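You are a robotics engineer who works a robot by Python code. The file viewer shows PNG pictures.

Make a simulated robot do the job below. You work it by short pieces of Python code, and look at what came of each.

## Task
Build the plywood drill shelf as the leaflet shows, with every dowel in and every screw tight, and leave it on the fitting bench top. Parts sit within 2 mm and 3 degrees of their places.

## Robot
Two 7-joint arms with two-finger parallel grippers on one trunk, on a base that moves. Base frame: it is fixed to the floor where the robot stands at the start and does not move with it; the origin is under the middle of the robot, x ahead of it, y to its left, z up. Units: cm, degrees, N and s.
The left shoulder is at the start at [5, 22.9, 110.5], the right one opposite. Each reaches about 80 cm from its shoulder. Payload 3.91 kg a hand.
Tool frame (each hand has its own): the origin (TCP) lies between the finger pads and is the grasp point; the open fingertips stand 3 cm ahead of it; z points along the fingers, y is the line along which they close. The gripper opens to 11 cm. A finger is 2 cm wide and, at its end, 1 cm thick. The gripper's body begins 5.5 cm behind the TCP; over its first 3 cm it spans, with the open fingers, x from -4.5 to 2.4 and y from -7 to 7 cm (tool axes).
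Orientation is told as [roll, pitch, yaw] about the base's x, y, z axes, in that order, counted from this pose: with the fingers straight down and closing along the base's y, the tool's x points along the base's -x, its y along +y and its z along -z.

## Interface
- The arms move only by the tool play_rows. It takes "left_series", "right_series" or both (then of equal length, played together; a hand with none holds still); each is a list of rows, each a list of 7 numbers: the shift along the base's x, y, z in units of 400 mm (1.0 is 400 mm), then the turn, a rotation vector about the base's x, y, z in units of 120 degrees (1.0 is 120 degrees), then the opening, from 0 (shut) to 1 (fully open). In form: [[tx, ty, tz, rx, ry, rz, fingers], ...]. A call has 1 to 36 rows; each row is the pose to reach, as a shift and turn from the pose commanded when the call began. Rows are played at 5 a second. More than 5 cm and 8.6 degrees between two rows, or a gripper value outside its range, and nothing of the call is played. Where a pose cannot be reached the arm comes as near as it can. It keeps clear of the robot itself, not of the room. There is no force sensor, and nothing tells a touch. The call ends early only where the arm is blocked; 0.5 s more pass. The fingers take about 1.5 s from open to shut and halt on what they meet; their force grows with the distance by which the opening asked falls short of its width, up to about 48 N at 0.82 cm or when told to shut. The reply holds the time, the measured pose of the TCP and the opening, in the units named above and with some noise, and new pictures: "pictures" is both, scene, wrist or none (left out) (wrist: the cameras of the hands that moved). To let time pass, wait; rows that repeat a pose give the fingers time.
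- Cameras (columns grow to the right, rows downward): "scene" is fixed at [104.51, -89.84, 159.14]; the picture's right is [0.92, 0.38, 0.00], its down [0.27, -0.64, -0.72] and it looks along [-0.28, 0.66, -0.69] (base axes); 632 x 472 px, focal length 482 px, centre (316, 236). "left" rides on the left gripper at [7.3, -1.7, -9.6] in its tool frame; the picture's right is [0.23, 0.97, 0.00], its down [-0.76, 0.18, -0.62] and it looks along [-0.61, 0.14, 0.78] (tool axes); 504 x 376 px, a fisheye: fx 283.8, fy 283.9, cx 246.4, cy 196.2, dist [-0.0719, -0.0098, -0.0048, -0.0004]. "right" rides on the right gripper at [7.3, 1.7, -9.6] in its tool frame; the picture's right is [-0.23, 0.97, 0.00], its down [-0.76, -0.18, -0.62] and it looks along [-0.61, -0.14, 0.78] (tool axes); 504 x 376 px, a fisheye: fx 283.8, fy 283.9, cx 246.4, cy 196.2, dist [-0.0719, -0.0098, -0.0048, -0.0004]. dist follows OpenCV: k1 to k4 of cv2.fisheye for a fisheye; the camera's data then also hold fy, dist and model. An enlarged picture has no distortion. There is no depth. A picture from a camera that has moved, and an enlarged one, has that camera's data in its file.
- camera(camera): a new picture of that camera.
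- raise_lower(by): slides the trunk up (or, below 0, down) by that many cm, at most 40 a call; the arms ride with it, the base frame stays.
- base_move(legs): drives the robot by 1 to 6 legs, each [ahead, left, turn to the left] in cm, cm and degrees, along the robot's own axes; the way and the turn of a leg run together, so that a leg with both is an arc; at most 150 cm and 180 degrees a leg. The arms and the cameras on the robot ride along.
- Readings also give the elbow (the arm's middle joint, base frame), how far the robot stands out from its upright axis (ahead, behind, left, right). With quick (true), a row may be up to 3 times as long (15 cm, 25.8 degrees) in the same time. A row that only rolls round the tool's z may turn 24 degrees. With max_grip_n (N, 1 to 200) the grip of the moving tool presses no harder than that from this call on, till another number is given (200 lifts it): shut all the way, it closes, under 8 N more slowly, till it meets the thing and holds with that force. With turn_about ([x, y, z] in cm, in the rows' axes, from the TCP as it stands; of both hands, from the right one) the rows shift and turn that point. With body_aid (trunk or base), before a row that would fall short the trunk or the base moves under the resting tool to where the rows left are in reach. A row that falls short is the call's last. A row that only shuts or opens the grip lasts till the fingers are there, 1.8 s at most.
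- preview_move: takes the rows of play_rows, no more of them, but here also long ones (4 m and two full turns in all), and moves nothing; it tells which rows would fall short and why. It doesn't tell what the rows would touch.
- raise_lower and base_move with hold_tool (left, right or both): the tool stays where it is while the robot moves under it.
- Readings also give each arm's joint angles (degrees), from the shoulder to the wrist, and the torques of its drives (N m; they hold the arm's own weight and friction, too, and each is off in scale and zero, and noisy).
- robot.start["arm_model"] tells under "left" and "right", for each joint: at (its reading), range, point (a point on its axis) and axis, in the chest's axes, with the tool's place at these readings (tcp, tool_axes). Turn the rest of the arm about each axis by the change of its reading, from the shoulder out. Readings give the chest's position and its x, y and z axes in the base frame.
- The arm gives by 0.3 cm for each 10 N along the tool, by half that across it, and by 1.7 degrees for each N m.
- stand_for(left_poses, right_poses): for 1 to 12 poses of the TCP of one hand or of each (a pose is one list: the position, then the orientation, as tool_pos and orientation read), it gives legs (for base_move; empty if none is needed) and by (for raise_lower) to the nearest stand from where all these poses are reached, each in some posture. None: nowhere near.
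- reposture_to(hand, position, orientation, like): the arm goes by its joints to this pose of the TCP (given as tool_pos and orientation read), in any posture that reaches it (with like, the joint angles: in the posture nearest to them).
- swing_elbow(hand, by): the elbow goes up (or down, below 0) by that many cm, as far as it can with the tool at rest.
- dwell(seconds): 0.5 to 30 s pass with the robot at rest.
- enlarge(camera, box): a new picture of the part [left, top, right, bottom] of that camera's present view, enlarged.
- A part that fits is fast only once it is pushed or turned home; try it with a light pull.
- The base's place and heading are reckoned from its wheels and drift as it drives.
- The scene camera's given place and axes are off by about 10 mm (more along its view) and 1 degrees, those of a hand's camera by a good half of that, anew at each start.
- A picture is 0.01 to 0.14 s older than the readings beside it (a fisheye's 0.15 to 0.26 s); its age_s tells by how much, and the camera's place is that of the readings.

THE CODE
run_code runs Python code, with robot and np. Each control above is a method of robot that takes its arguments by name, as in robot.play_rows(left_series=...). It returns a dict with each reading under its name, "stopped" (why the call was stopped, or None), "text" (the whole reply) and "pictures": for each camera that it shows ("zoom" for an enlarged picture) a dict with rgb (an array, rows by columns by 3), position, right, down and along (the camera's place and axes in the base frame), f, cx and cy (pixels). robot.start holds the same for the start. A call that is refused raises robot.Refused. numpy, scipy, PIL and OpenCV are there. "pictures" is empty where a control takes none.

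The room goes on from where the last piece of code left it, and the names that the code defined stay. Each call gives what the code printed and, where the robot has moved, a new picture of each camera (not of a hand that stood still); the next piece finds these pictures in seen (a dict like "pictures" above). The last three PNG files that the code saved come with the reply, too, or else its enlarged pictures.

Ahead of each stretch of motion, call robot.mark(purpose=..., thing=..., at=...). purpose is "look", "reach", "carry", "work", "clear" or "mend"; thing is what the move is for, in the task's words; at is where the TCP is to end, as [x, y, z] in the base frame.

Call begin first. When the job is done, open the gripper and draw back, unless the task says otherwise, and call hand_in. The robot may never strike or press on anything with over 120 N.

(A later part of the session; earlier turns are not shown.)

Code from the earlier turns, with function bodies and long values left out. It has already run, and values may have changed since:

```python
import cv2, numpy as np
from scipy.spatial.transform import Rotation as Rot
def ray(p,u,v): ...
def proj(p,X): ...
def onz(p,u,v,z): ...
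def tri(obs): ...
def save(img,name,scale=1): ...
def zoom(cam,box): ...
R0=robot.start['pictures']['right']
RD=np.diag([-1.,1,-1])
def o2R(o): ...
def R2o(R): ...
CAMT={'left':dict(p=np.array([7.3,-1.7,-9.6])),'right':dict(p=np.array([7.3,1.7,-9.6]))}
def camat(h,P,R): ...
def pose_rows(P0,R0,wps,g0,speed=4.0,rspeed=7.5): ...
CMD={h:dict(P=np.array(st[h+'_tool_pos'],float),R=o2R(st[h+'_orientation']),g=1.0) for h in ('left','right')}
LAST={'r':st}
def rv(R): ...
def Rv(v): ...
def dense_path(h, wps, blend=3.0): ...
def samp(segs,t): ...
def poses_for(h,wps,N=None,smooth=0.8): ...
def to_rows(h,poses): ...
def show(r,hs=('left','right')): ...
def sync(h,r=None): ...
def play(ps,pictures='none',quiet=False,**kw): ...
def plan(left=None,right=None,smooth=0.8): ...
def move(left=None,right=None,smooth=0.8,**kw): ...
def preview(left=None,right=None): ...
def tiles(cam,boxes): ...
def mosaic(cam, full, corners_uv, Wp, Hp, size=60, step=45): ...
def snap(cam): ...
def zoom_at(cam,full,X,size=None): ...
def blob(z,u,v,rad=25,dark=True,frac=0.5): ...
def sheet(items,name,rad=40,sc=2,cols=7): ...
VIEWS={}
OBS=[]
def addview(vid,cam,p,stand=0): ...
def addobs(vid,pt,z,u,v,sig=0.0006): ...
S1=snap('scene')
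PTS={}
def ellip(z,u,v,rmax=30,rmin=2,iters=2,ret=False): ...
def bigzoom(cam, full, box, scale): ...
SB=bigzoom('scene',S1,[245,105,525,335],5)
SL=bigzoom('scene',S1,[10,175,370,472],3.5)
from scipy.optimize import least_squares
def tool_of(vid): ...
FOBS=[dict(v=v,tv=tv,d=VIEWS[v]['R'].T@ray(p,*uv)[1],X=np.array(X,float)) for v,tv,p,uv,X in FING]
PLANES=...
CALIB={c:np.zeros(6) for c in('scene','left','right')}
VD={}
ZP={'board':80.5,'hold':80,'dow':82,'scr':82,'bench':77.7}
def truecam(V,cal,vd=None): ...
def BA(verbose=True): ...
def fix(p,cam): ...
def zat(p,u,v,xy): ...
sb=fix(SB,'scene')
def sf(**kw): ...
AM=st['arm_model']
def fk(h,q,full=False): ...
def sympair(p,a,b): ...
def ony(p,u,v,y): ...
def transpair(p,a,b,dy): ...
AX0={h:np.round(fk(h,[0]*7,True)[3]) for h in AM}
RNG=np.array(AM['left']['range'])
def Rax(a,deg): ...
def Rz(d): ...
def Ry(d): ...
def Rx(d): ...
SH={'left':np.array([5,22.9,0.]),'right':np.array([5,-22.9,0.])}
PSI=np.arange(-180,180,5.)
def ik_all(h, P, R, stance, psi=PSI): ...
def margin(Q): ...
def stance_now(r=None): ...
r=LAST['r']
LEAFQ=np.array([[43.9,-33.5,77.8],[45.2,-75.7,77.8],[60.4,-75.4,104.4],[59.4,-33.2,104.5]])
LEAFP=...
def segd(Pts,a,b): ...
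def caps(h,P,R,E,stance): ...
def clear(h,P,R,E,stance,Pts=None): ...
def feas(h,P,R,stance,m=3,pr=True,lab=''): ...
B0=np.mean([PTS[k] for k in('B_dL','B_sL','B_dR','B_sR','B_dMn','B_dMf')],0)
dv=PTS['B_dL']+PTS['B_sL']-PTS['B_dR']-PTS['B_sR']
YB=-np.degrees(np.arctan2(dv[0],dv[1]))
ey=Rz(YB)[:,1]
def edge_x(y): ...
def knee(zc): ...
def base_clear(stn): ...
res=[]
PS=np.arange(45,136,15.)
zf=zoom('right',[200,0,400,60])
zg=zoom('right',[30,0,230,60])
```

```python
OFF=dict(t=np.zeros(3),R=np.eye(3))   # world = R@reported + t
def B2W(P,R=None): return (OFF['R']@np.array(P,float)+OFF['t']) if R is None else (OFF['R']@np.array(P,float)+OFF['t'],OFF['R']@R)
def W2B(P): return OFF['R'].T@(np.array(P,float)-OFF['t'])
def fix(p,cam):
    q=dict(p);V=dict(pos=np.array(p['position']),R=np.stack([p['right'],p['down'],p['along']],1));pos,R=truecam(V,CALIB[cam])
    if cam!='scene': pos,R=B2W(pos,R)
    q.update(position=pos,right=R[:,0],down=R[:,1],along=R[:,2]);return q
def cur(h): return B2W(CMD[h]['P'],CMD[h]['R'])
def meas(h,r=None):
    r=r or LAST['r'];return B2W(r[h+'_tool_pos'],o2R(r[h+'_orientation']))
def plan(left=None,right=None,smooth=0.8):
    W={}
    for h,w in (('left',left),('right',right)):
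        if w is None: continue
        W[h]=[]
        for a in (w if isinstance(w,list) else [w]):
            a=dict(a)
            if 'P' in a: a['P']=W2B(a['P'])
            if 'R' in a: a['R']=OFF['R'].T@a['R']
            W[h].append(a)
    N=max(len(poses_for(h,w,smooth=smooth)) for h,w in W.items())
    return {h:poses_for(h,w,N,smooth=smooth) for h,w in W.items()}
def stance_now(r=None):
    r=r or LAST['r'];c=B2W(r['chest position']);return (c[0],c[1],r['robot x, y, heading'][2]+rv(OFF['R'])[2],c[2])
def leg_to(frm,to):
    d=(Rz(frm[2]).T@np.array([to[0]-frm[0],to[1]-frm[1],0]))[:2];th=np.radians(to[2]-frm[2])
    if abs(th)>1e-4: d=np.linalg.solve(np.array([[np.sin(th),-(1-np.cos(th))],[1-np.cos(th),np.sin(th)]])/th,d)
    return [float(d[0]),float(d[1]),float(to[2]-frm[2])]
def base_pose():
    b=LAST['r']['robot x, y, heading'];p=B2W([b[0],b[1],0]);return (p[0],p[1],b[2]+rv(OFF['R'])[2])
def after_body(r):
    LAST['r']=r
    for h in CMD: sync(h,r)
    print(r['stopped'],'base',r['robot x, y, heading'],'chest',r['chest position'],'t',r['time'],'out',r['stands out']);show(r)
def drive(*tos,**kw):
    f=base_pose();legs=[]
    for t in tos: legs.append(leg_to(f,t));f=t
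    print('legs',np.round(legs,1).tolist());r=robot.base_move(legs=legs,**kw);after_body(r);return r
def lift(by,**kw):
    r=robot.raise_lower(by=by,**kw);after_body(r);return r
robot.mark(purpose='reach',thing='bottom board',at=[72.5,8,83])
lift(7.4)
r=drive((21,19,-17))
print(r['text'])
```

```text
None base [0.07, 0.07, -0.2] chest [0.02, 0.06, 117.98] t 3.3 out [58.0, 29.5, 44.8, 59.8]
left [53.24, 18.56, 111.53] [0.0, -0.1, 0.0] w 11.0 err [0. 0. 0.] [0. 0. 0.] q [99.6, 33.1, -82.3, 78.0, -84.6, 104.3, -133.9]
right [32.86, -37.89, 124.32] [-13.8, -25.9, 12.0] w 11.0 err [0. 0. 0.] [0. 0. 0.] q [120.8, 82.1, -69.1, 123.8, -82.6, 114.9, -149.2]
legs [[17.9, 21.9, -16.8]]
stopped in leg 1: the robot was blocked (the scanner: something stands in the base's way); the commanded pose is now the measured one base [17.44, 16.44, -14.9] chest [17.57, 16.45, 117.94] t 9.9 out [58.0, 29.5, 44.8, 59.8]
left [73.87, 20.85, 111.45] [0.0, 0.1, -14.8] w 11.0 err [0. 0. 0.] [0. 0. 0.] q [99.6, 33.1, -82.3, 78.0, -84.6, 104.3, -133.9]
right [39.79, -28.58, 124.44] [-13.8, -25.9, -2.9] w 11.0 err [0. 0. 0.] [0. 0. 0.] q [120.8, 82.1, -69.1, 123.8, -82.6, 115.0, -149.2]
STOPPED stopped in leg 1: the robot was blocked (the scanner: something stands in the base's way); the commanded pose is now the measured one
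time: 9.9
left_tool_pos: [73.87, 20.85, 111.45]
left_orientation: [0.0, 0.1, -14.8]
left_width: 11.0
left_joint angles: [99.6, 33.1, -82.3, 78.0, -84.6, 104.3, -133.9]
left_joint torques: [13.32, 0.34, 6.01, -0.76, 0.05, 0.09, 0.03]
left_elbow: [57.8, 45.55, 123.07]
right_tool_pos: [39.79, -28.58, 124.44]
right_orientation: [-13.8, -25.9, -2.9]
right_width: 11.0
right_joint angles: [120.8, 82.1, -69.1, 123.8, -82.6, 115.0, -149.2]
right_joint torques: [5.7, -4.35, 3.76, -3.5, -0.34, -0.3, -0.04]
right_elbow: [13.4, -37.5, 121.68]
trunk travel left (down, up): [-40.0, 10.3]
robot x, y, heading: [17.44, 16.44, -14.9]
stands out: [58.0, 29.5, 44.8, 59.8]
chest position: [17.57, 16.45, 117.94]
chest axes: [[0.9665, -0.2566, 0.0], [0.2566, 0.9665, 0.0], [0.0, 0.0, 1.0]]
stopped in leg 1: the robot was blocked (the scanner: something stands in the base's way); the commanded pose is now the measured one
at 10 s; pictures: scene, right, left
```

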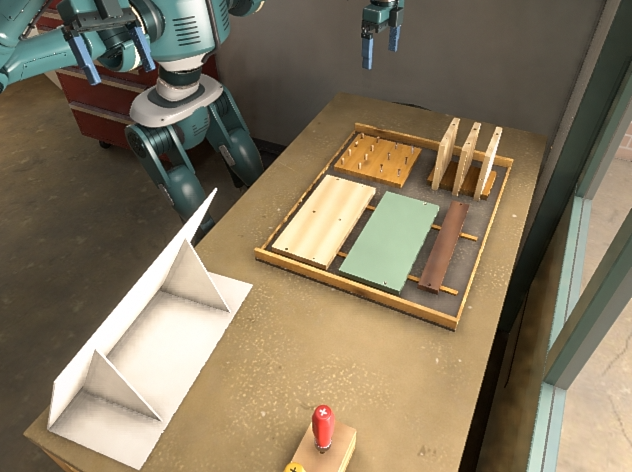

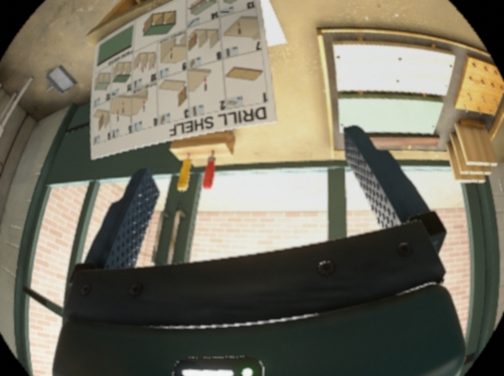

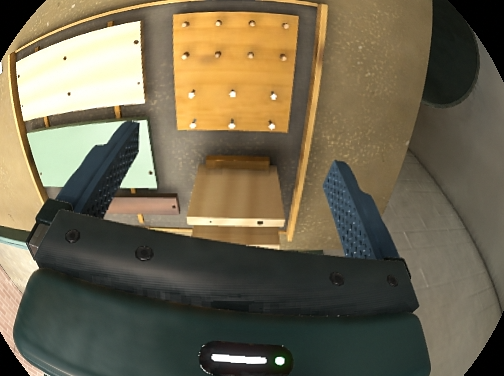

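```python
STAND={0:np.zeros(3)};CS=[0]
def truecam(V,cal,vd=None,so=None):
    pos=V['pos']+V['R']@cal[:3];R=V['R']@Rv(cal[3:])
    if vd is not None: pos=pos+vd[:3];R=Rv(vd[3:])@R
    if so is not None: Q=Rz(so[2]);pos=Q@(pos-PIV)+PIV+[so[0],so[1],0];R=Q@R
    return pos,R
PIV=np.array([18.,10,0])
def setoff():
    so=STAND[CS[0]];OFF['R']=Rz(so[2]);OFF['t']=PIV-OFF['R']@PIV+[so[0],so[1],0]
def newstand():
    k=max(STAND)+1;STAND[k]=STAND[CS[0]].copy();CS[0]=k;setoff()
def BA(verbose=True):
    names=sorted({o['pt'] for o in OBS});vids=[v for v in VIEWS if VIEWS[v]['cam']!='scene'];pl=list(PLANES);sts=[k for k in STAND if k]
    for k in names:
        if k not in PTS:
            o=[o for o in OBS if o['pt']==k][0];V=VIEWS[o['v']];d=V['R']@o['d'];PTS[k]=V['pos']+d*(81-V['pos'][2])/d[2]
    x0=np.r_[np.concatenate([CALIB[c] for c in CALIB]),np.concatenate([STAND[k] for k in sts]),np.concatenate([VD.get(v,np.zeros(6)) for v in vids]),[ZP.get(p,80) for p in pl],np.concatenate([PTS[k] for k in names])]
    def un(x):
        cal={c:x[6*i:6*i+6] for i,c in enumerate(CALIB)};n=18;so={k:x[n+3*i:n+3*i+3] for i,k in enumerate(sts)};so[0]=np.zeros(3);n+=3*len(sts)
        vd={v:x[n+6*i:n+6*i+6] for i,v in enumerate(vids)};n+=6*len(vids)
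        zp=dict(zip(pl,x[n:n+len(pl)]));n+=len(pl);return cal,so,vd,zp,x[n:].reshape(-1,3)
    allv=list(VIEWS);vi=np.array([allv.index(o['v']) for o in OBS]);pi=np.array([names.index(o['pt']) for o in OBS]);D=np.array([o['d'] for o in OBS]);SG_=np.array([o['sig'] for o in OBS])[:,None]
    pli={p:[i for i,k in enumerate(names) if PLANES[p](k)] for p in pl}
    def f(x):
        cal,so,vd,zp,P=un(x);C=[truecam(V,cal[V['cam']],vd.get(v),so[V['stand']] if V['cam']!='scene' and V['stand'] else None) for v,V in VIEWS.items()]
        Cp=np.array([c[0] for c in C]);CR=np.array([c[1] for c in C]);d=np.einsum('nji,nj->ni',CR[vi],P[pi]-Cp[vi]);r=[((d/np.linalg.norm(d,axis=1)[:,None]-D)/SG_).ravel()]
        for o in FOBS:
            Pt,Rt=tool_of(o['tv']);X=Pt+Rt@o['X'];V=VIEWS[o['v']]
            if o['v']=='S':
                s=so[VIEWS[o['tv']]['stand']];X=Rz(s[2])@(X-PIV)+PIV+[s[0],s[1],0]
            pos,R=truecam(V,cal[V['cam']]);d=R.T@(X-pos);n=np.linalg.norm(d);r.append((d/n-o['d'])*n/(0.12 if o['v']=='S' else 0.06))
        for p in pl: r.append((P[pli[p],2]-zp[p])/0.02)
        r+= [cal['scene']/np.array([1,1,1.5,1,1,1]),cal['left']/0.6,cal['right']/0.6]+[vd[v]/np.array([.06,.06,.06,.06,.06,.06]) for v in vids]+[(so[k]-so[k-1])/1.5 for k in sts]
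        return np.concatenate(r)
    s=least_squares(f,x0,loss='soft_l1',f_scale=2.0);cal,so,vd,zp,P=un(s.x);CALIB.update(cal);VD.update(vd);ZP.update(zp);PTS.update(dict(zip(names,P)));STAND.update(so);setoff()
    if verbose:
        cov=np.linalg.pinv(s.jac.T@s.jac);sd=np.sqrt(np.diag(cov))
        for i,c in enumerate(cal): print(c,cal[c],'sd',sd[6*i:6*i+6])
        print({k:round(v,2) for k,v in zp.items()},'cost',round(s.cost),len(s.fun),'stand',STAND[CS[0]]);print({v:np.round(vd[v],2).tolist() for v in list(vd)[-6:]})
        rr=np.linalg.norm(s.fun[:3*(len(OBS)+len(FOBS))].reshape(-1,3),axis=1)
        print([(o['v'],o['pt'],round(float(e),1)) for o,e in zip(OBS,rr) if e>2.5]);print(rr[len(OBS):])
def seehole(cam,full,X,dia,size=50,search=1.0,ret=False):
    # zoom on predicted place X (world) and fit the rim
    ff=fix(full,cam);z=zoom_at(cam,ff,X,size if cam!='scene' else None);zf=fix(z,cam);u,v=proj(zf,X)
    rp=z['f']*dia/2/((np.array(X)-zf['position'])@zf['along'])
    if search:
        u,v,a=blob(z,u,v,int(rp*1.3+z['f']*search/np.linalg.norm(X-zf['position'])))
    u,v,e,n=ellip(z,u,v,rp*1.9+3,max(1.5,rp*0.25),ret=True)
    return z,u,v,n
def observe(vid,cam,pts,search=0.6,rad=40):
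    full=snap(cam);addview(vid,cam,full,CS[0]);it=[]
    for k,dia in pts:
        try:
            z,u,v,n=seehole(cam,full,PTS[k],dia,search=search);it.append((k+' %d'%n,z,u,v))
            if n>=50: addobs(vid,k,z,u,v)
        except Exception as e: print(k,'fail',e)
    return it
newstand()
HB=[('B_dL',.8),('B_dMf',.8),('B_dMn',.8),('B_dR',.8),('B_sL',.45),('B_sR',.45)]
it=observe('L2','left',HB+[('T_sL',.85),('W_L',.85),('P1d',.8),('P1s',.3)])+observe('R2','right',HB+[('T_sL',.85),('T_sR',.85),('W_L',.85),('P1d',.8),('P2d',.8),('P1b',.3)])
sheet(it,'sh.png',cols=8)
L2p=snap('left');LB2=bigzoom('left',L2p,[130,0,330,255],5.5);save(LB2['rgb'],'lb.png')
R2p=snap('right');RB2=bigzoom('right',R2p,[150,110,260,200],6);save(RB2['rgb'][::-1,::-1],'rb.png')
```

```text
B_sR fail too many indices for array: array is 1-dimensional, but 2 were indexed
P1s fail OpenCV(4.12.0) /io/opencv/modules/imgproc/src/shapedescr.cpp:356: error: (-215:Assertion failed) n >= 0 && (depth == CV_32F || depth == CV_32S) in function 'fitEllipseNoDirect'

B_dL fail OpenCV(4.12.0) /io/opencv/modules/imgproc/src/shapedescr.cpp:356: error: (-215:Assertion failed) n >= 0 && (depth == CV_32F || depth == CV_32S) in function 'fitEllipseNoDirect'

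T_sR fail OpenCV(4.12.0) /io/opencv/modules/imgproc/src/shapedescr.cpp:356: error: (-215:Assertion failed) n >= 0 && (depth == CV_32F || depth == CV_32S) in function 'fitEllipseNoDirect'

P2d fail OpenCV(4.12.0) /io/opencv/modules/imgproc/src/shapedescr.cpp:356: error: (-215:Assertion failed) n >= 0 && (depth == CV_32F || depth == CV_32S) in function 'fitEllipseNoDirect'

P1b fail OpenCV(4.12.0) /io/opencv/modules/imgproc/src/shapedescr.cpp:356: error: (-215:Assertion failed) n >= 0 && (depth == CV_32F || depth == CV_32S) in function 'fitEllipseNoDirect'
at 10 s; pictures: sh.png, lb.png, rb.png
```

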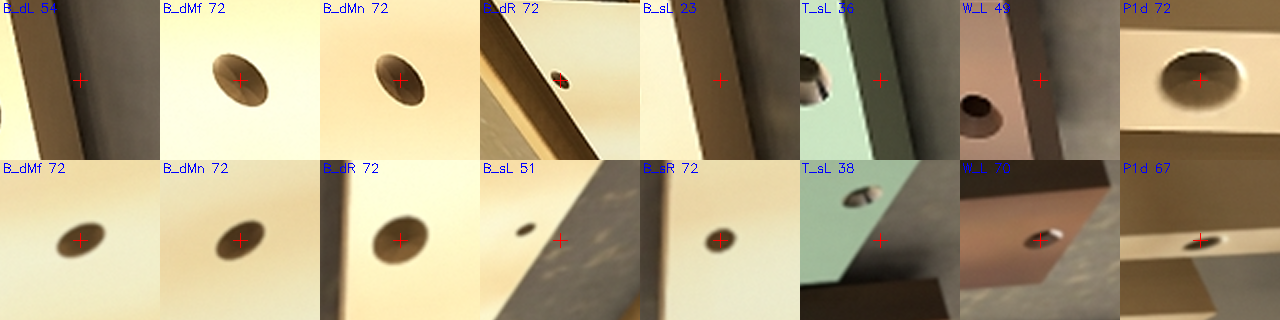

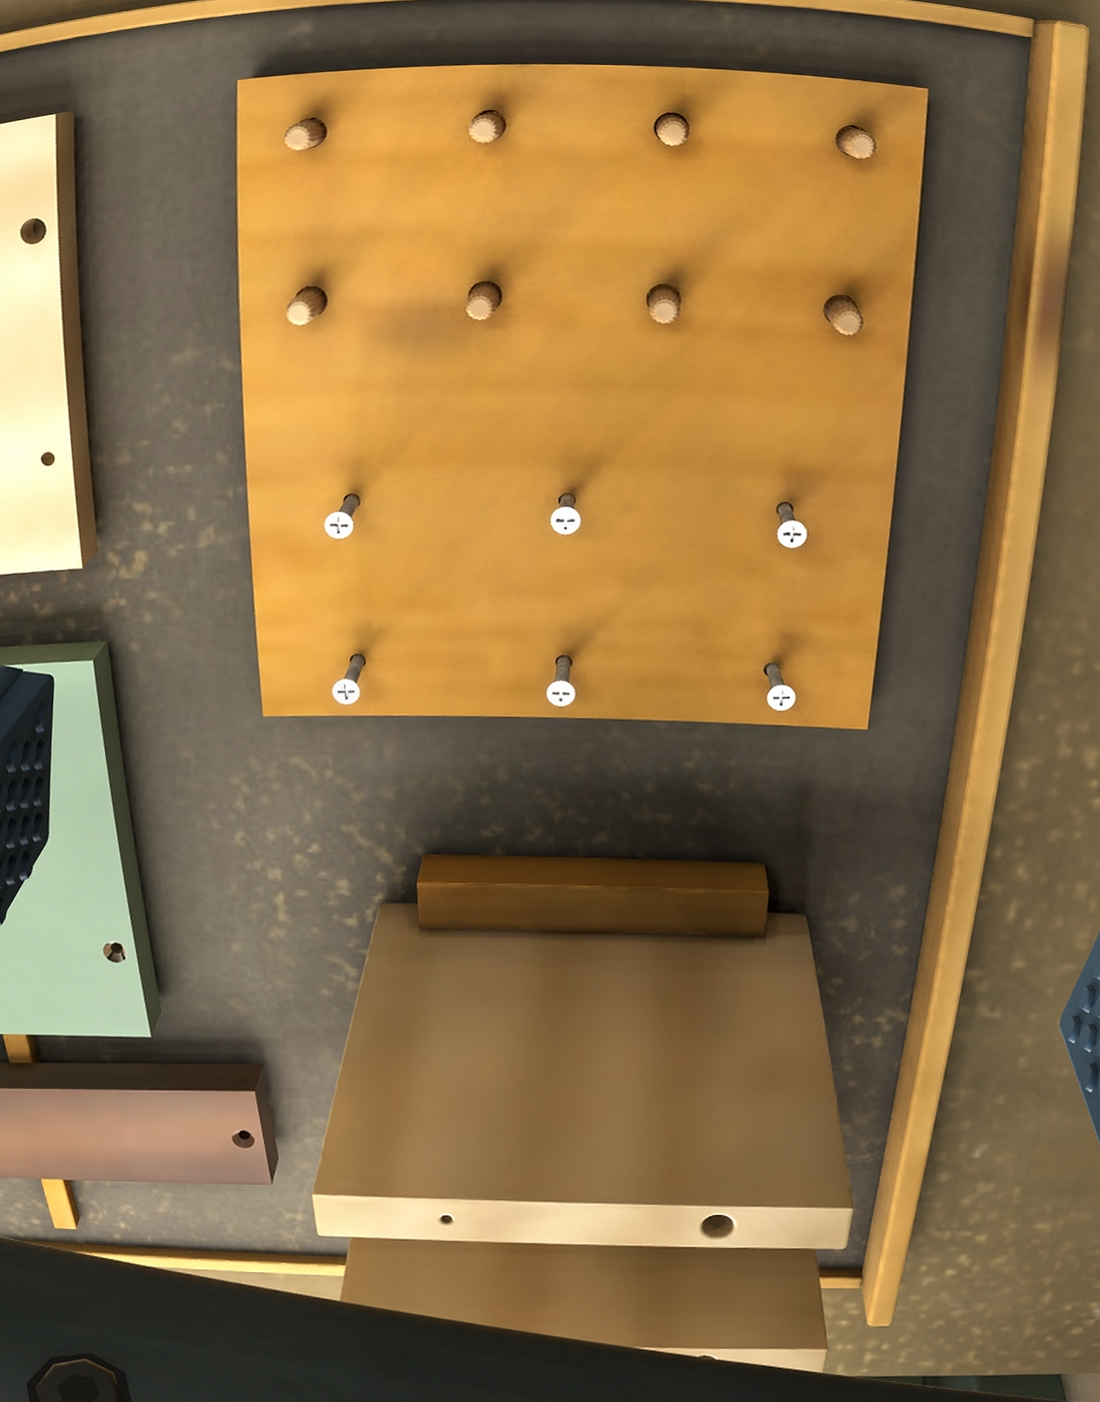

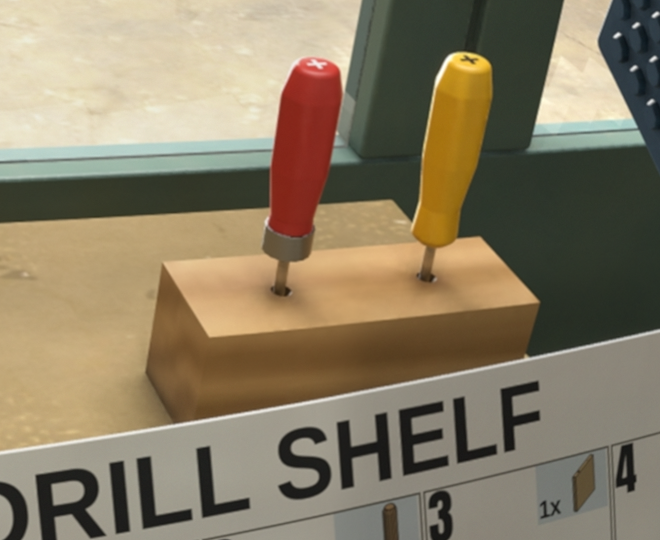

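```python
OBS[:]=[o for o in OBS if (o['v'],o['pt']) not in (('L2','B_dL'),('R2','B_sL'),('R2','W_L'),('R2','P1d'),('L2','B_dR'))]
l2=dict(HcNR=(237,80),HcNL=(928,88),HcFL=(868,729),HcFR=(262,716),D0=(299,137),D1=(484,128),D2=(674,131),D3=(861,146),D4=(300,312),D5=(480,308),D6=(664,311),D7=(849,322),S0=(339,525),S1=(565,520),S2=(792,534),S3=(346,691),S4=(560,693),S5=(781,697),
 BcNL=(57,113),BcFL=(82,568),TcNL=(94,659),TcFL=(150,1036),WcNL=(256,1091),WcFL=(272,1184),P1s=(446,1219),B_dL=(33,230),B_sL=(47,458),T_sL=(114,951),W_L=(243,1139))
for k,uv in l2.items(): addobs('L2',k,LB2,*uv,sig=0.001)
BA(False)
it=observe('L2','left',HB[:3]+[('B_sL',.45),('T_sL',.85),('W_L',.85),('P1d',.8),('P1s',.3)]+[('S%d'%i,.8) for i in range(6)],search=0)+observe('R2','right',HB+[('T_sL',.85),('T_sR',.85),('W_L',.85)],search=0)
sheet(it,'sh.png',cols=8)
BA()
for k in ('B_dL','B_dR','B_sL','B_sR','D0','S0','P1d','P1s','W_L','W_R'): print(k,PTS[k],end='; ')
print(np.linalg.norm(PTS['B_dL']-PTS['B_dR']),np.linalg.norm(PTS['B_dMn']-PTS['B_dMf']),np.linalg.norm(PTS['HcNR']-PTS['HcNL']))
```

```text
scene [-0.06 -0.46 -1.55 -0.43 -1.03  0.94] sd [0.43 0.21 0.26 0.09 0.17 0.1 ]
left [ 0.58  0.27 -0.84 -0.26 -0.07  0.49] sd [0.05 0.05 0.07 0.12 0.15 0.11]
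right [-0.06  0.03 -0.89  0.29 -0.01  0.11] sd [0.06 0.07 0.13 0.13 0.11 0.09]
{'board': np.float64(80.88), 'hold': np.float64(80.34), 'dow': np.float64(81.95), 'scr': np.float64(82.51), 'bench': np.float64(77.84)} cost 40 550 stand [ 0.06 -0.15  0.72]
{'L1': [-0.01, 0.0, 0.07, -0.01, -0.01, 0.02], 'R1': [-0.07, 0.06, -0.07, 0.02, 0.26, 0.06], 'R0': [0.04, -0.06, 0.04, -0.05, -0.05, -0.03], 'L2': [-0.04, 0.01, -0.02, 0.02, 0.02, -0.02], 'R2': [0.04, -0.01, 0.01, -0.01, -0.06, -0.02]}
[]
[0.71 1.31 1.35 0.99 0.4  0.19 1.01 0.41 0.76 0.52]
B_dL [68.83  5.86 80.88]; B_dR [ 66.99 -22.66  80.88]; B_sL [75.85  5.42 80.89]; B_sR [ 74.   -23.12  80.88]; D0 [67.36 13.78 81.95]; S0 [78.41 14.06 82.51]; P1d [94.11 23.59 92.89]; P1s [93.64 16.57 92.9 ]; W_L [101.08   7.31  80.89]; W_R [ 99.85 -21.21  80.88]; 28.583839718903025 7.0188103681445 17.990291832225807
at 10 s; pictures: sh.png
```

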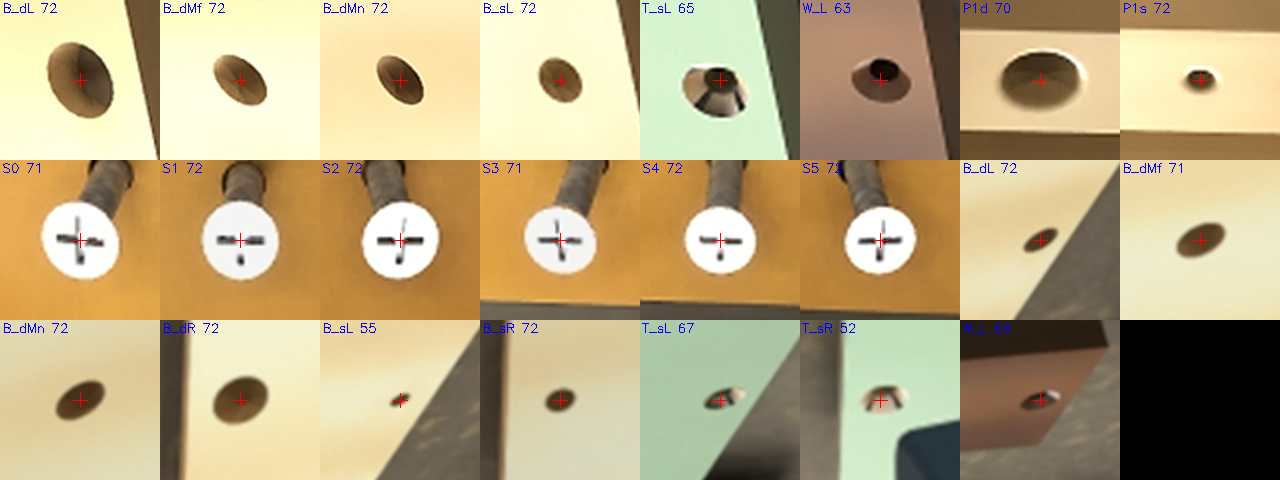

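```python
def rect(keys):
    B=np.mean([PTS[k] for k in keys],0);return B
B0=np.mean([PTS[k] for k in('B_dL','B_sL','B_dR','B_sR','B_dMn','B_dMf')],0);dv=PTS['B_dL']+PTS['B_sL']-PTS['B_dR']-PTS['B_sR'];YB=-np.degrees(np.arctan2(dv[0],dv[1]));ey=Rz(YB)[:,1];ex=Rz(YB)[:,0];ez=np.array([0,0,1.])
ZB=77.84
print(B0,YB,stance_now())
def track(h,poses,stn=None,q0=None,pr=True,Pts=None,world=False):
    # follow the branch nearest to the present joints, least joint motion
    stn=stn or stance_now();q=np.array(LAST['r'][h+'_joint angles'] if q0 is None else q0,float);out=[]
    for P,R,g in poses:
        if not world: P,R=B2W(P,R)
        Q,E,ps=ik_all(h,P,R,stn,np.arange(-180,180,2.))
        if not len(Q): out.append(None);print('  unreachable',P);continue
        c=((Q-q)**2).sum(1)+(np.maximum(0,6-margin(Q))**2)*8;i=np.argmin(c);jump=np.abs(Q[i]-q).max();q=Q[i];out.append((q,E[i],ps[i],clear(h,P,R,E[i],stn,Pts),jump,P))
    if pr:
        oo=[o for o in out if o];print(h,'n',len(out),'min margin',round(min(margin(o[0]) for o in oo),1),'min clear',round(min(o[3] for o in oo),1),'max jump',round(max(o[4] for o in oo)),'end q',q.round().tolist(),'E',oo[-1][1].round(1),'psi',oo[-1][2])
    return out
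def check(left=None,right=None,pv=True,Pts=None):
    ps=plan(left,right)
    for h in ps: track(h,ps[h],Pts=Pts)
    if pv: preview(left,right)
RR=Rz(YB)@Ry(-6)@RD;RLf=Rz(YB+90)@RD
tipR=B0-ey*(15+0.55+1+1.8)+ez*(-1.17);PR=tipR-3*RR[:,2]
PL=B0+ey*(15+0.6+1)+ez*(-1.25+3)
wR=[dict(P=[55,-17,108],R=RR,g=0.6),dict(P=PR+[-2,4,13],g=3.6/11),dict(P=PR+[0,0,6],v=3)]
wL=[dict(P=PL+[0,0,6],R=RLf,g=7/11)]
check(wL,wR+[dict(P=PR)])
for psi in (60,75,90,105,120):
    cs=[]
    for P,R,g in plan(None,wR+[dict(P=PR)])['right']:
        P,R=B2W(P,R);Q,E,_=ik_all('right',P,R,stance_now(),np.array([float(psi)]));cs.append(round(clear('right',P,R,E[0],stance_now()),1))
    print(psi,cs)
```

```text
[71.42 -8.62 80.88] -3.7029385439591525 (np.float64(17.549073847667586), np.float64(16.294558437983472), np.float64(-14.18094794213188), np.float64(117.94000000000003))
left n 17 min margin 11.9 min clear 33.5 max jump 7 end q [78.0, 12.0, -90.0, 62.0, -99.0, 83.0, -28.0] E [ 58.3  34.1 111.7] psi -94.0
right n 17 min margin 0.9 min clear 1.2 max jump 8 end q [73.0, 31.0, -90.0, 49.0, -96.0, 68.0, -171.0] E [ 39.1 -27.3 110. ] psi 88.0
every row is in reach
60 [np.float64(23.2), np.float64(20.5), np.float64(18.1), np.float64(16.2), np.float64(15.0), np.float64(14.7), np.float64(13.9), np.float64(11.4), np.float64(8.7), np.float64(6.9), np.float64(6.2), np.float64(6.6), np.float64(7.1), np.float64(5.6), np.float64(3.4), np.float64(1.9), np.float64(1.6)]
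75 [np.float64(23.2), np.float64(20.5), np.float64(18.1), np.float64(16.2), np.float64(15.0), np.float64(14.7), np.float64(13.9), np.float64(11.4), np.float64(8.7), np.float64(6.9), np.float64(6.2), np.float64(6.6), np.float64(7.0), np.float64(4.8), np.float64(2.8), np.float64(1.4), np.float64(1.3)]
90 [np.float64(23.2), np.float64(20.5), np.float64(18.1), np.float64(16.2), np.float64(15.0), np.float64(14.7), np.float64(13.9), np.float64(11.4), np.float64(8.7), np.float64(6.9), np.float64(6.2), np.float64(6.6), np.float64(6.2), np.float64(4.1), np.float64(2.2), np.float64(1.2), np.float64(1.3)]
105 [np.float64(23.2), np.float64(20.5), np.float64(18.1), np.float64(16.2), np.float64(15.0), np.float64(14.7), np.float64(13.9), np.float64(11.4), np.float64(8.7), np.float64(6.9), np.float64(6.2), np.float64(6.6), np.float64(5.5), np.float64(3.6), np.float64(1.9), np.float64(1.3), np.float64(1.5)]
120 [np.float64(23.2), np.float64(20.5), np.float64(18.1), np.float64(16.2), np.float64(15.0), np.float64(14.7), np.float64(13.9), np.float64(11.4), np.float64(8.7), np.float64(6.9), np.float64(6.2), np.float64(6.6), np.float64(5.2), np.float64(3.4), np.float64(2.0), np.float64(1.7), np.float64(1.9)]
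at 10 s; pictures: scene
```

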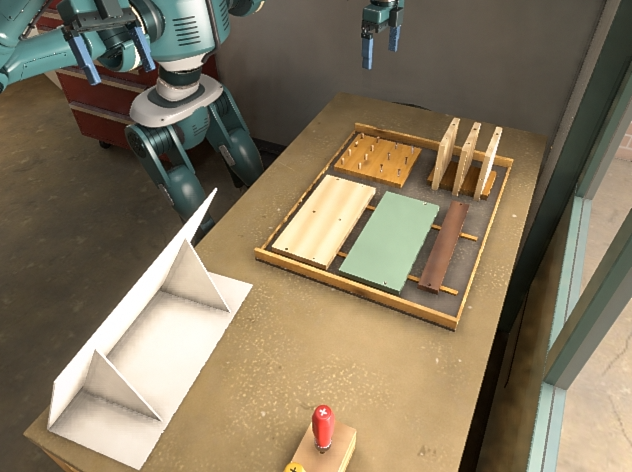

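```python
def to_rows(h,poses):
    P0,R0_=CMD[h]['P'],CMD[h]['R'];rows=[];pv=np.zeros(3)
    for P,R,g in poses:
        v=rv(R@R0_.T);n=np.linalg.norm(v)
        ax=v/n if n>1e-6 else (pv/np.linalg.norm(pv) if np.linalg.norm(pv)>1e-6 else np.zeros(3))
        v=min([ax*(n+k*360) for k in (-2,-1,0,1)],key=lambda a:np.linalg.norm(a-pv));pv=v
        rows.append(list(map(float,np.r_[(P-P0)/40,v/120,np.clip(g,0,1)])))
    return rows
def Rd(yaw,tilt=0,az=None):
    # fingers down at this yaw, then leaned forward (along azimuth az) by tilt
    az=YB if az is None else az
    return Rz(az)@Ry(-tilt)@Rz(yaw-az)@RD
RR=Rd(YB-180);GR=3.2
PR=B0-ey*(15+0.55+1+GR/2)+ez*(-1.25+3)
wR=[dict(P=[54,-17,111],R=Rd(-80,8),g=0.7,w=8),dict(P=PR+[-1,4,14],R=Rd(-160),g=0.45,w=8),dict(P=PR+[0,0,5.5],R=RR,g=GR/11,v=3,w=8)]
wL=[dict(P=PL+[0,0,5.5],R=RLf,g=7/11)]
check(wL,wR+[dict(P=PR)])
robot.mark(purpose='reach',thing='bottom board',at=W2B(PR).tolist())
r=move(wL,wR,pictures='both');print(r['right_elbow'],clear('right',*meas('right'),B2W(r['right_elbow']),stance_now()))
```

```text
left n 26 min margin 10.3 min clear 33.6 max jump 5 end q [77.0, 12.0, -88.0, 62.0, -101.0, 83.0, -29.0] E [ 58.1  34.1 111. ] psi -96.0
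right n 26 min margin 1.3 min clear 2.6 max jump 10 end q [81.0, 22.0, -114.0, 36.0, -72.0, 67.0, 2.0] E [ 42.4 -23.9 112.6] psi 66.0
every row is in reach
left [72.46, 7.41, 88.02] [0.0, -0.2, 85.6] w 7.04 err [ 0.06  0.   -0.11] [ 0.2  -0.02  0.02] q [78.1, 11.3, -91.0, 61.7, -98.8, 81.7, -28.4]
right [69.71, -27.31, 88.08] [0.0, 0.0, 175.4] w 3.21 err [-0.01 -0.07 -0.05] [ 0.    0.   -0.18] q [79.5, 28.1, -91.5, 45.0, -92.0, 79.0, 6.9]
[40.13, -26.58, 113.12] 3.0278439769128056
at 16 s; pictures: scene, right, left
```

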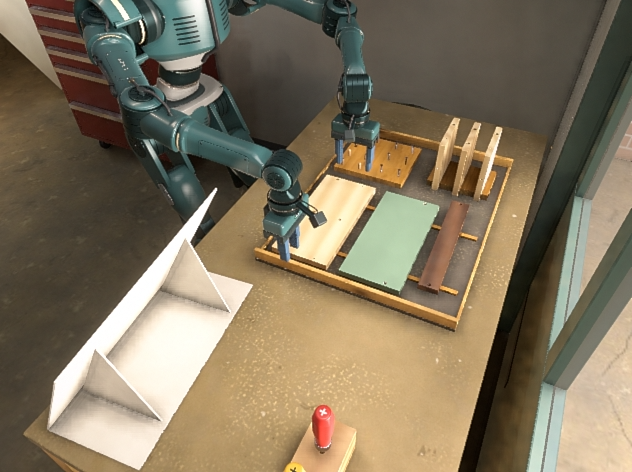

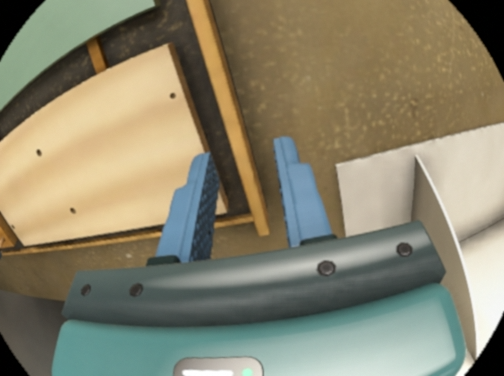

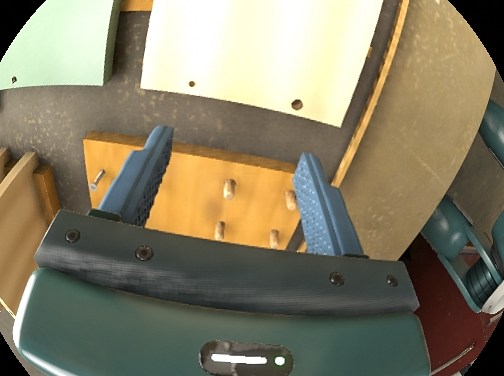

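```python
def observe(vid,cam,pts,search=0,size=60):
    full=snap(cam);addview(vid,cam,full,CS[0]);it=[]
    for k,dia in pts:
        try:
            z,u,v,n=seehole(cam,full,PTS[k],dia,size=size,search=search);it.append((k+' %d'%n,z,u,v))
            if n>=55: addobs(vid,k,z,u,v,sig=0.0006)
        except Exception as e: print(k,'fail')
    return it
def overlay(pic,cam,pts=(),lines=(),name='ov.png',fixed=False):
    p=pic if fixed else fix(pic,cam);im=np.ascontiguousarray(pic['rgb']).copy()
    for L in lines:
        L=np.array(L,float);Q=np.concatenate([np.linspace(L[i],L[i+1],25) for i in range(len(L)-1)]);uv=proj(p,Q)
        cv2.polylines(im,[np.round(uv*16).astype(np.int32)],False,(255,0,0),1,cv2.LINE_AA,4)
    for X in pts:
        u,v=proj(p,X);c=(int(round(u)),int(round(v)));cv2.drawMarker(im,c,(255,0,255),cv2.MARKER_CROSS,12,1)
    if name: save(im,name)
    return im
it=observe('L3','left',[('B_dL',.8),('B_sL',.45),('T_sL',.85)],size=80)+observe('R3','right',[('B_sR',.45),('B_dMf',.8),('B_dMn',.8)],size=70)
sheet(it,'sh.png',cols=6,rad=60,sc=2)
LB3=bigzoom('left',snap('left'),[70,60,370,260],4.5);RB3=bigzoom('right',snap('right'),[130,20,350,270],4.5)
overlay(LB3,'left',[PTS[k] for k in('BcNL','BcFL','TcNL','HcNR','HcFR','D0','D4','D5','D1','S0')],name='lb.png');overlay(RB3,'right',[PTS[k] for k in('BcFR','BcNR','trNRb','TcNR')],name='rb.png')
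```

```text
B_sL fail
B_sR fail
at 16 s; pictures: sh.png, lb.png, rb.png
```

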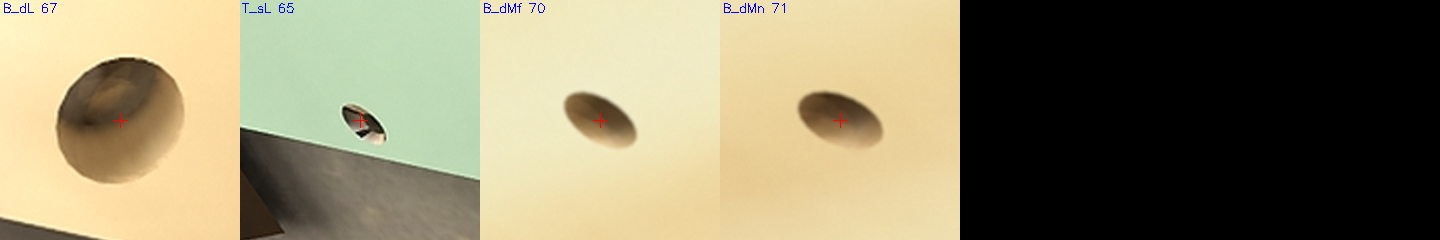

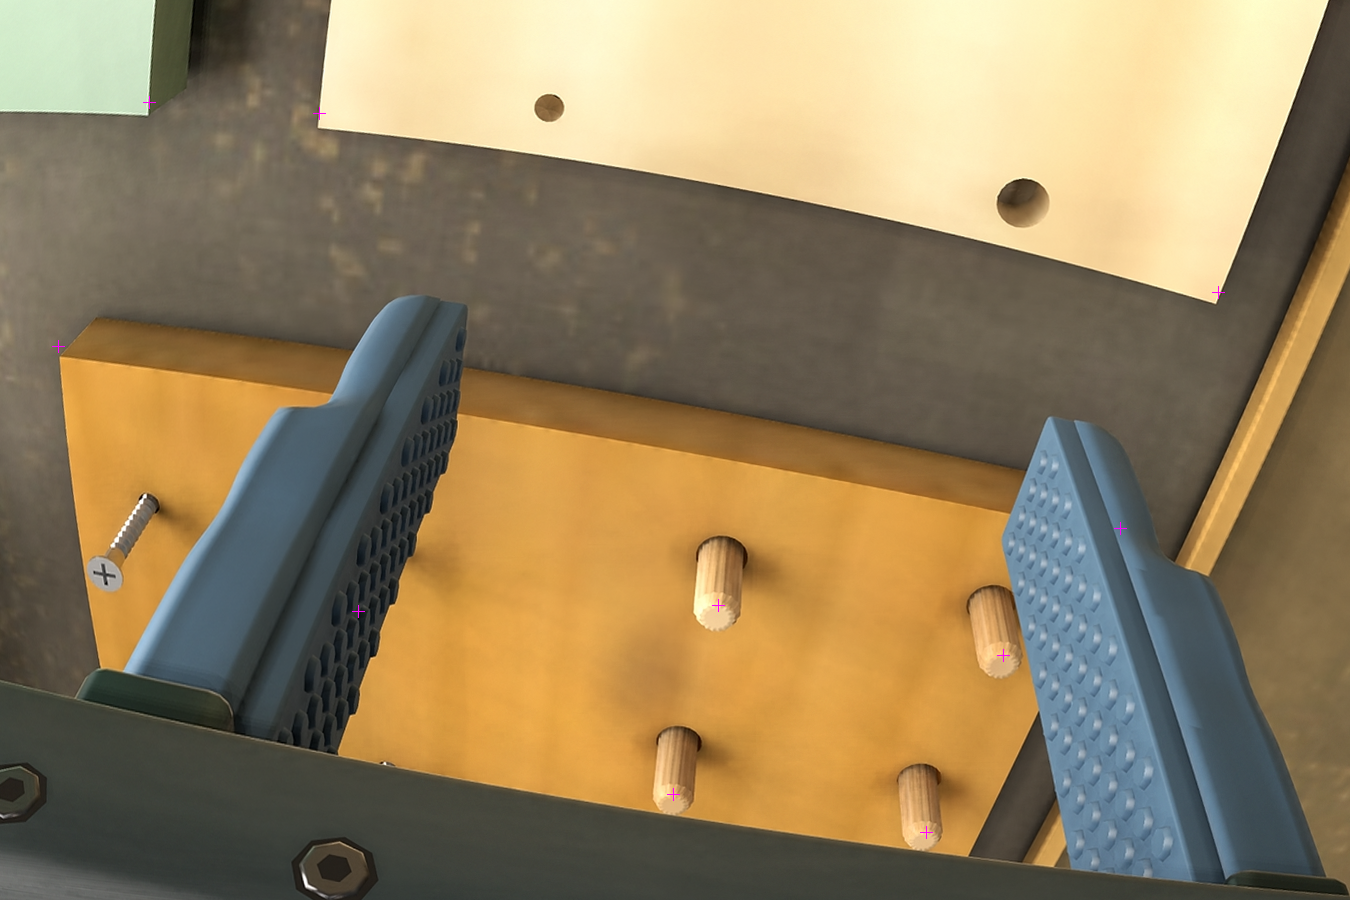

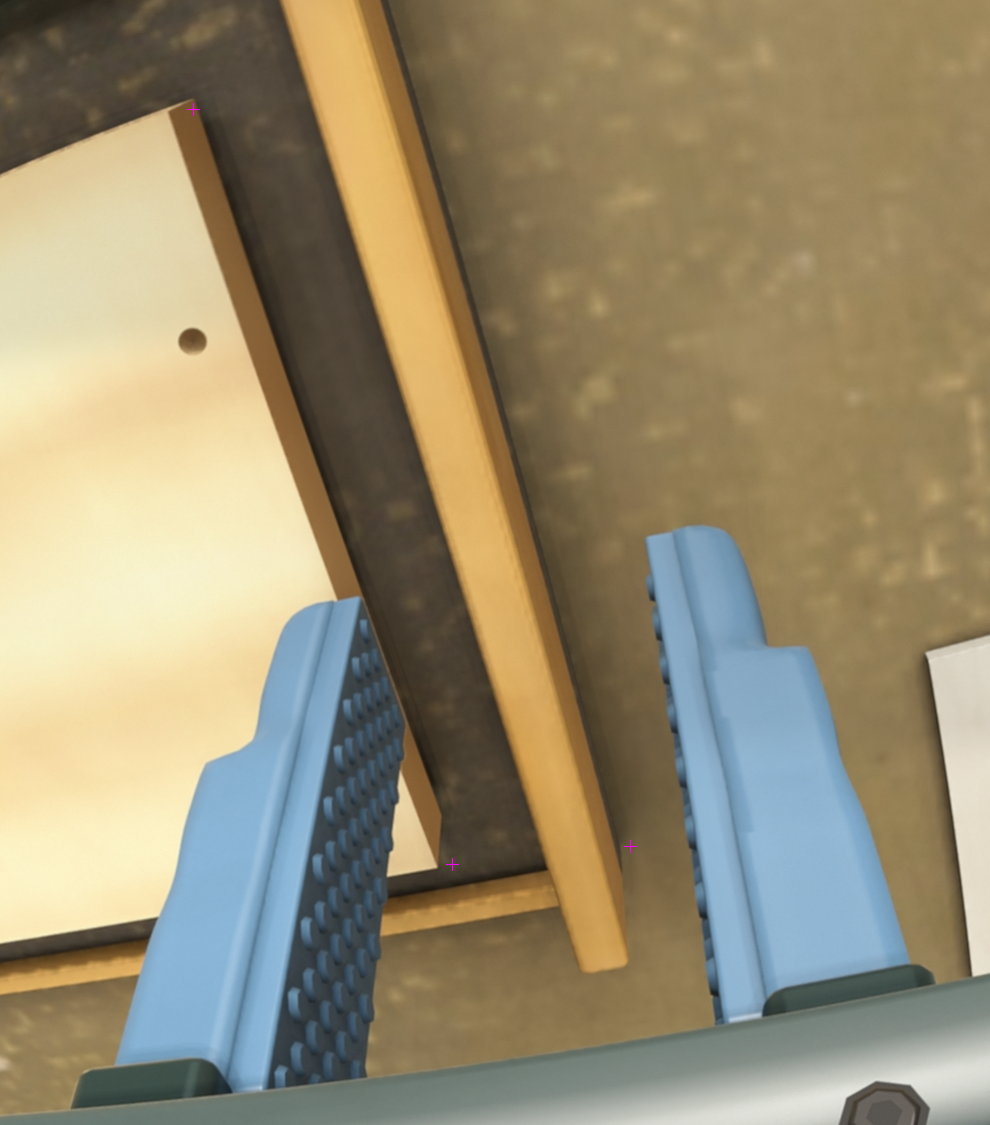

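```python
for k,uv in dict(BcFL=(318,128),BcNL=(1216,303),TcNL=(148,115),HcFR=(59,357),S0=(105,573),D4=(717,616),D5=(673,802),D1=(922,840),D0=(1001,665)).items(): addobs('L3',k,LB3,*uv,sig=0.001)
u,v=ellip(LB3,549,107,26);addobs('L3','B_sL',LB3,u,v)
for k,uv in dict(BcFR=(168,109),BcNR=(437,867)).items(): addobs('R3',k,RB3,*uv,sig=0.001)
u,v=ellip(RB3,192,341,26);addobs('R3','B_sR',RB3,u,v)
def addf(v,p,uv,X): FOBS.append(dict(v=v,tv=v,d=VIEWS[v]['R'].T@ray(p,*uv)[1],X=np.array(X,float)))
addf('R3',RB3,(360,597),(1,-1.6,3));addf('R3',RB3,(647,537),(1,1.6,3));addf('L3',LB3,(467,304),(1,-3.5,3));addf('L3',LB3,(1048,417),(1,3.5,3));addf('L3',LB3,(1002,541),(-1,3.5,3))
BA()
def board0():
    global B0,YB,ey,ex
    B0=np.mean([PTS[k] for k in('B_dL','B_sL','B_dR','B_sR','B_dMn','B_dMf')],0);dv=PTS['B_dL']+PTS['B_sL']-PTS['B_dR']-PTS['B_sR'];YB=-np.degrees(np.arctan2(dv[0],dv[1]));ey=Rz(YB)[:,1];ex=Rz(YB)[:,0];print(B0,YB,np.linalg.norm(dv)/2)
board0()
q=fix(RB3,'right');Pm,Rm=meas('right')
print('board end',(onz(q,168,109,B0[2])-B0)@ey,(onz(q,437,867,B0[2])-B0)@ey,'wall',[(onz(q,*uv,81.6)-B0)@ey for uv in [(281,0),(582,971),(352,0),(627,965)]],'tcp',(Pm-B0)@ey)
def intool(h,pic,uv,axis,val):
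    # point of a pixel in the tool frame on the plane axis=val
    V=dict(pos=np.array(pic['position']),R=np.stack([pic['right'],pic['down'],pic['along']],1));d=CAMT[h]['R']@Rv(CALIB[h][3:])@V['R'].T@ray(pic,*uv)[1];o=CAMT[h]['p']+CAMT[h]['R']@CALIB[h][:3]
    return o+d*(val-o[axis])/d[axis]
for uv in [(647,537),(674,531),(705,526),(738,550),(766,646),(808,648),(841,770),(907,962),(722,1022)]: print(uv,intool('right',RB3,uv,0,1.0))
```

```text
scene [ 0.11 -0.71 -1.45 -0.53 -1.1   0.91] sd [0.29 0.17 0.18 0.08 0.12 0.07]
left [ 0.54  0.23 -0.81 -0.28  0.05  0.41] sd [0.04 0.04 0.06 0.09 0.1  0.08]
right [ 0.02 -0.02 -0.78  0.25  0.02  0.11] sd [0.04 0.04 0.06 0.09 0.08 0.07]
{'board': np.float64(80.89), 'hold': np.float64(80.33), 'dow': np.float64(81.95), 'scr': np.float64(82.4), 'bench': np.float64(77.85)} cost 657 628 stand [ 0.01 -0.22  0.71]
{'R1': [-0.08, 0.06, -0.07, 0.01, 0.28, 0.08], 'R0': [0.04, -0.08, 0.05, -0.06, -0.06, -0.03], 'L2': [-0.05, 0.07, -0.01, 0.06, 0.01, -0.05], 'R2': [0.04, 0.04, 0.0, 0.03, -0.05, 0.01], 'L3': [0.0, -0.05, -0.04, -0.01, -0.01, 0.07], 'R3': [0.01, -0.05, 0.02, 0.01, -0.0, -0.02]}
[('S', 'S0', 3.9), ('L2', 'T_sL', 3.6), ('L2', 'S0', 8.9), ('L3', 'S0', 197.2)]
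[0.67 0.68 1.66 1.15 1.05 0.84 1.   0.51 0.04 1.18 2.2  2.19 1.25 0.9  1.49]
[71.41 -8.55 80.9 ] -3.625323891003305 28.530238019755334
board end -14.968190638650288 -14.963801797190875 wall [np.float64(-17.04126389287467), np.float64(-17.0935744271399), np.float64(-17.912603920659482), np.float64(-17.94971454319021)] tcp -18.37513708390114
(647, 537) [1.   1.73 2.99]
(674, 531) [1.   2.05 3.01]
(705, 526) [1.   2.42 2.99]
(738, 550) [1.   2.7  2.27]
(766, 646) [1.   2.68 0.24]
(808, 648) [1.   3.07 0.07]
(841, 770) [ 1.    3.   -1.85]
(907, 962) [ 1.    3.06 -4.12]
(722, 1022) [ 1.    1.68 -4.35]
at 16 s; pictures: none, as the robot has not moved
```

```python
for o in OBS:
    if (o['v'],o['pt'])==('L3','S0'): o['pt']='S3'
OBS[:]=[o for o in OBS if (o['v'],o['pt']) not in (('L2','T_sL'),('L3','T_sL'),('R2','T_sL'),('R2','W_L'),('R2','T_sR'),('L2','W_L'))]
BA();board0()
def jac(h,r=None):
    r=r or LAST['r'];P,Rt,pts,axs=fk(h,r[h+'_joint angles'],True);Rb=OFF['R']@np.array(r['chest axes']).T
    return np.r_[Rb@np.cross(axs,(P-pts)/100).T,Rb@axs.T]
def dforce(h,r0,r1):
    # change of the force that the hand exerts, from the drives' torques
    dt=np.array(r1[h+'_joint torques'])-r0[h+'_joint torques'];J=jac(h,r1);W=1/np.array([.3,.3,.2,.2,.08,.08,.04])
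    A=np.r_[J.T*W[:,None],np.diag([0,0,0,1,1,1])/0.5];return np.linalg.lstsq(A,np.r_[dt*W,np.zeros(6)],rcond=None)[0]
RR=Rd(YB-180);RLf=Rd(YB+90)
zt=B0[2]-1.4+0.15+3
def ends(Bc,sq,z,yaw=None):
    e=ey if yaw is None else Rz(yaw)[:,1]
    c=np.array([Bc[0],Bc[1],z]);return c+e*(15+1-sq),c-e*(15+1+GR/2-sq)
pl,pr=ends(B0,-0.55,zt)
r0=move([dict(P=pl+ez*3.5,R=RLf,v=2),dict(P=pl,v=1.5)],[dict(P=pr+ez*3.5,R=RR,v=2),dict(P=pr,v=1.5)],smooth=0.4)
pl,pr=ends(B0,0.4,zt)
robot.mark(purpose='work',thing='bottom board',at=W2B(pr).tolist())
r=move(dict(P=pl,v=0.3),dict(P=pr,v=0.3),pictures='both')
for h in CMD: print(h,dforce(h,r0,r),r0[h+'_joint torques'],r[h+'_joint torques'])
z=zoom('scene',[250,140,400,290])
```

```text
scene [ 0.05 -0.64 -1.44 -0.5  -1.07  0.89] sd [0.3  0.18 0.19 0.08 0.12 0.08]
left [ 0.54  0.25 -0.82 -0.25  0.04  0.46] sd [0.04 0.04 0.06 0.1  0.11 0.08]
right [ 0.02 -0.01 -0.76  0.28  0.03  0.11] sd [0.04 0.04 0.07 0.1  0.08 0.07]
{'board': np.float64(80.87), 'hold': np.float64(80.33), 'dow': np.float64(81.94), 'scr': np.float64(82.5), 'bench': np.float64(77.83)} cost 47 610 stand [ 0.04 -0.19  0.67]
{'R1': [-0.09, 0.06, -0.09, 0.02, 0.25, 0.07], 'R0': [0.04, -0.08, 0.05, -0.06, -0.06, -0.03], 'L2': [-0.05, 0.08, -0.02, 0.05, 0.02, -0.01], 'R2': [0.04, 0.04, 0.0, 0.02, -0.04, 0.01], 'L3': [0.0, -0.07, -0.01, -0.01, -0.01, 0.01], 'R3': [0.0, -0.05, 0.02, 0.01, 0.0, -0.01]}
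[]
[0.68 0.84 1.63 1.18 0.98 0.78 0.88 0.39 0.31 1.03 2.16 2.17 1.21 1.06 1.55]
[71.4  -8.55 80.87] -3.6707566776367364 28.52827219333508
left [72.27, 7.55, 82.5] [0.0, -0.2, 85.5] w 7.04 err [-0.13  0.03 -0.12] [ 0.2  -0.02 -0.16] q [73.1, 9.2, -93.0, 56.2, -101.1, 76.3, -30.7]
right [69.59, -27.04, 82.62] [0.0, 0.0, 175.4] w 3.21 err [-0.19  0.04 -0.  ] [ 0.    0.   -0.26] q [74.2, 23.9, -91.7, 37.0, -92.3, 73.7, 3.4]
left [72.33, 6.93, 82.52] [0.0, -0.6, 85.5] w 7.04 err [-0.    0.36 -0.1 ] [ 0.6  -0.05 -0.16] q [73.2, 7.6, -93.0, 54.3, -101.0, 76.6, -31.1]
right [69.65, -26.46, 82.58] [0.5, 0.1, 175.2] w 3.14 err [-0.2  -0.33 -0.04] [-0.51 -0.06 -0.46] q [74.3, 24.1, -92.0, 38.8, -93.0, 73.6, 5.3]
left [ 3.45 -9.99 -3.06  0.83  0.61  0.11] [14.25, 0.79, 4.87, 0.83, 0.0, 0.06, 0.02] [14.14, -3.23, 5.59, 1.43, 0.49, -0.9, 0.12]
right [-7.18  9.07  2.9  -0.45 -1.23 -0.08] [16.21, 0.69, 3.79, -1.52, -0.01, -0.18, -0.09] [15.97, -2.67, 4.61, 1.83, 1.23, -0.11, 0.01]
at 18 s; pictures: scene, right, left, 306_zoom.png
```

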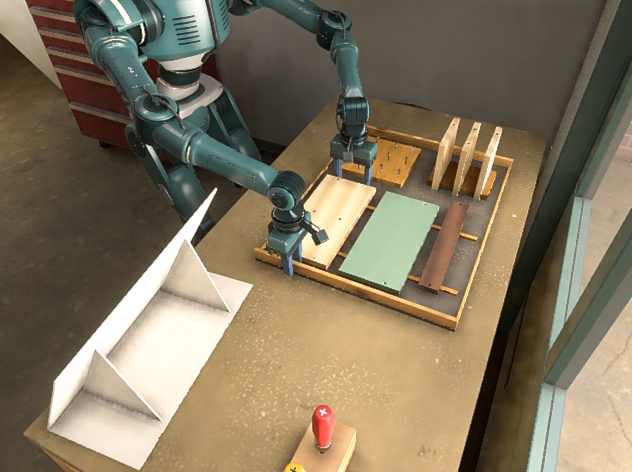

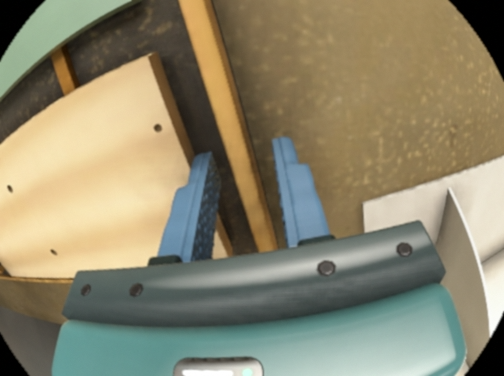

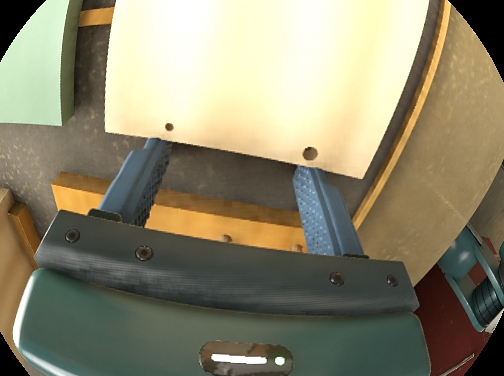

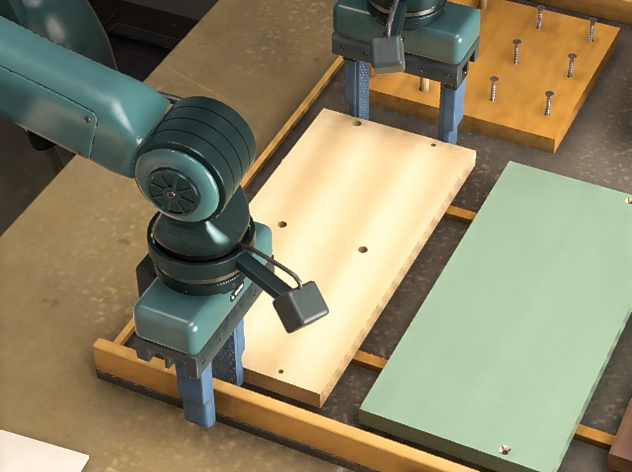

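```python
s1=fix(S1,'scene');sl=fix(SL,'scene');print('bench edge',onz(s1,337,94,77.83),onz(sl,48,906,77.83),onz(fix(SB,'scene'),410,0,77.83),onz(fix(SB,'scene'),0,440,77.83),'tray',PTS['trNRb'])
robot.mark(purpose='carry',thing='bottom board',at=[52.5,-20,81])
pl,pr=ends(B0,0.75,zt)
r=move([dict(P=pl,v=0.3),dict(P=pl+ez*3.6,v=1.0)],[dict(P=pr,v=0.3),dict(P=pr+ez*3.6,v=1.0)],smooth=0.3,pictures='both')
for h in CMD: print(h,dforce(h,r0,r))
z=zoom('scene',[250,140,400,290])
```

```text
bench edge [49.97 54.8  77.83] [ 41.7  -77.69  77.83] [49.5  46.53 77.83] [46.06 -4.94 77.83] tray [ 60.33 -25.82  77.83]
left [72.3, 6.79, 85.94] [0.0, -1.1, 85.4] w 7.05 err [-0.    0.57 -0.28] [ 1.1  -0.09 -0.26] q [76.4, 8.7, -92.1, 57.7, -99.8, 80.3, -29.6]
right [69.58, -26.51, 86.21] [1.2, 0.0, 175.0] w 3.05 err [-0.3  -0.73 -0.01] [-1.2   0.1  -0.66] q [77.7, 27.0, -92.1, 44.9, -93.5, 77.1, 8.8]
left [  1.11 -11.6    2.4    0.23   0.32   0.13]
right [-4.88 12.65  5.14  0.16 -0.81  0.04]
at 20 s; pictures: scene, right, left, 309_zoom.png
```

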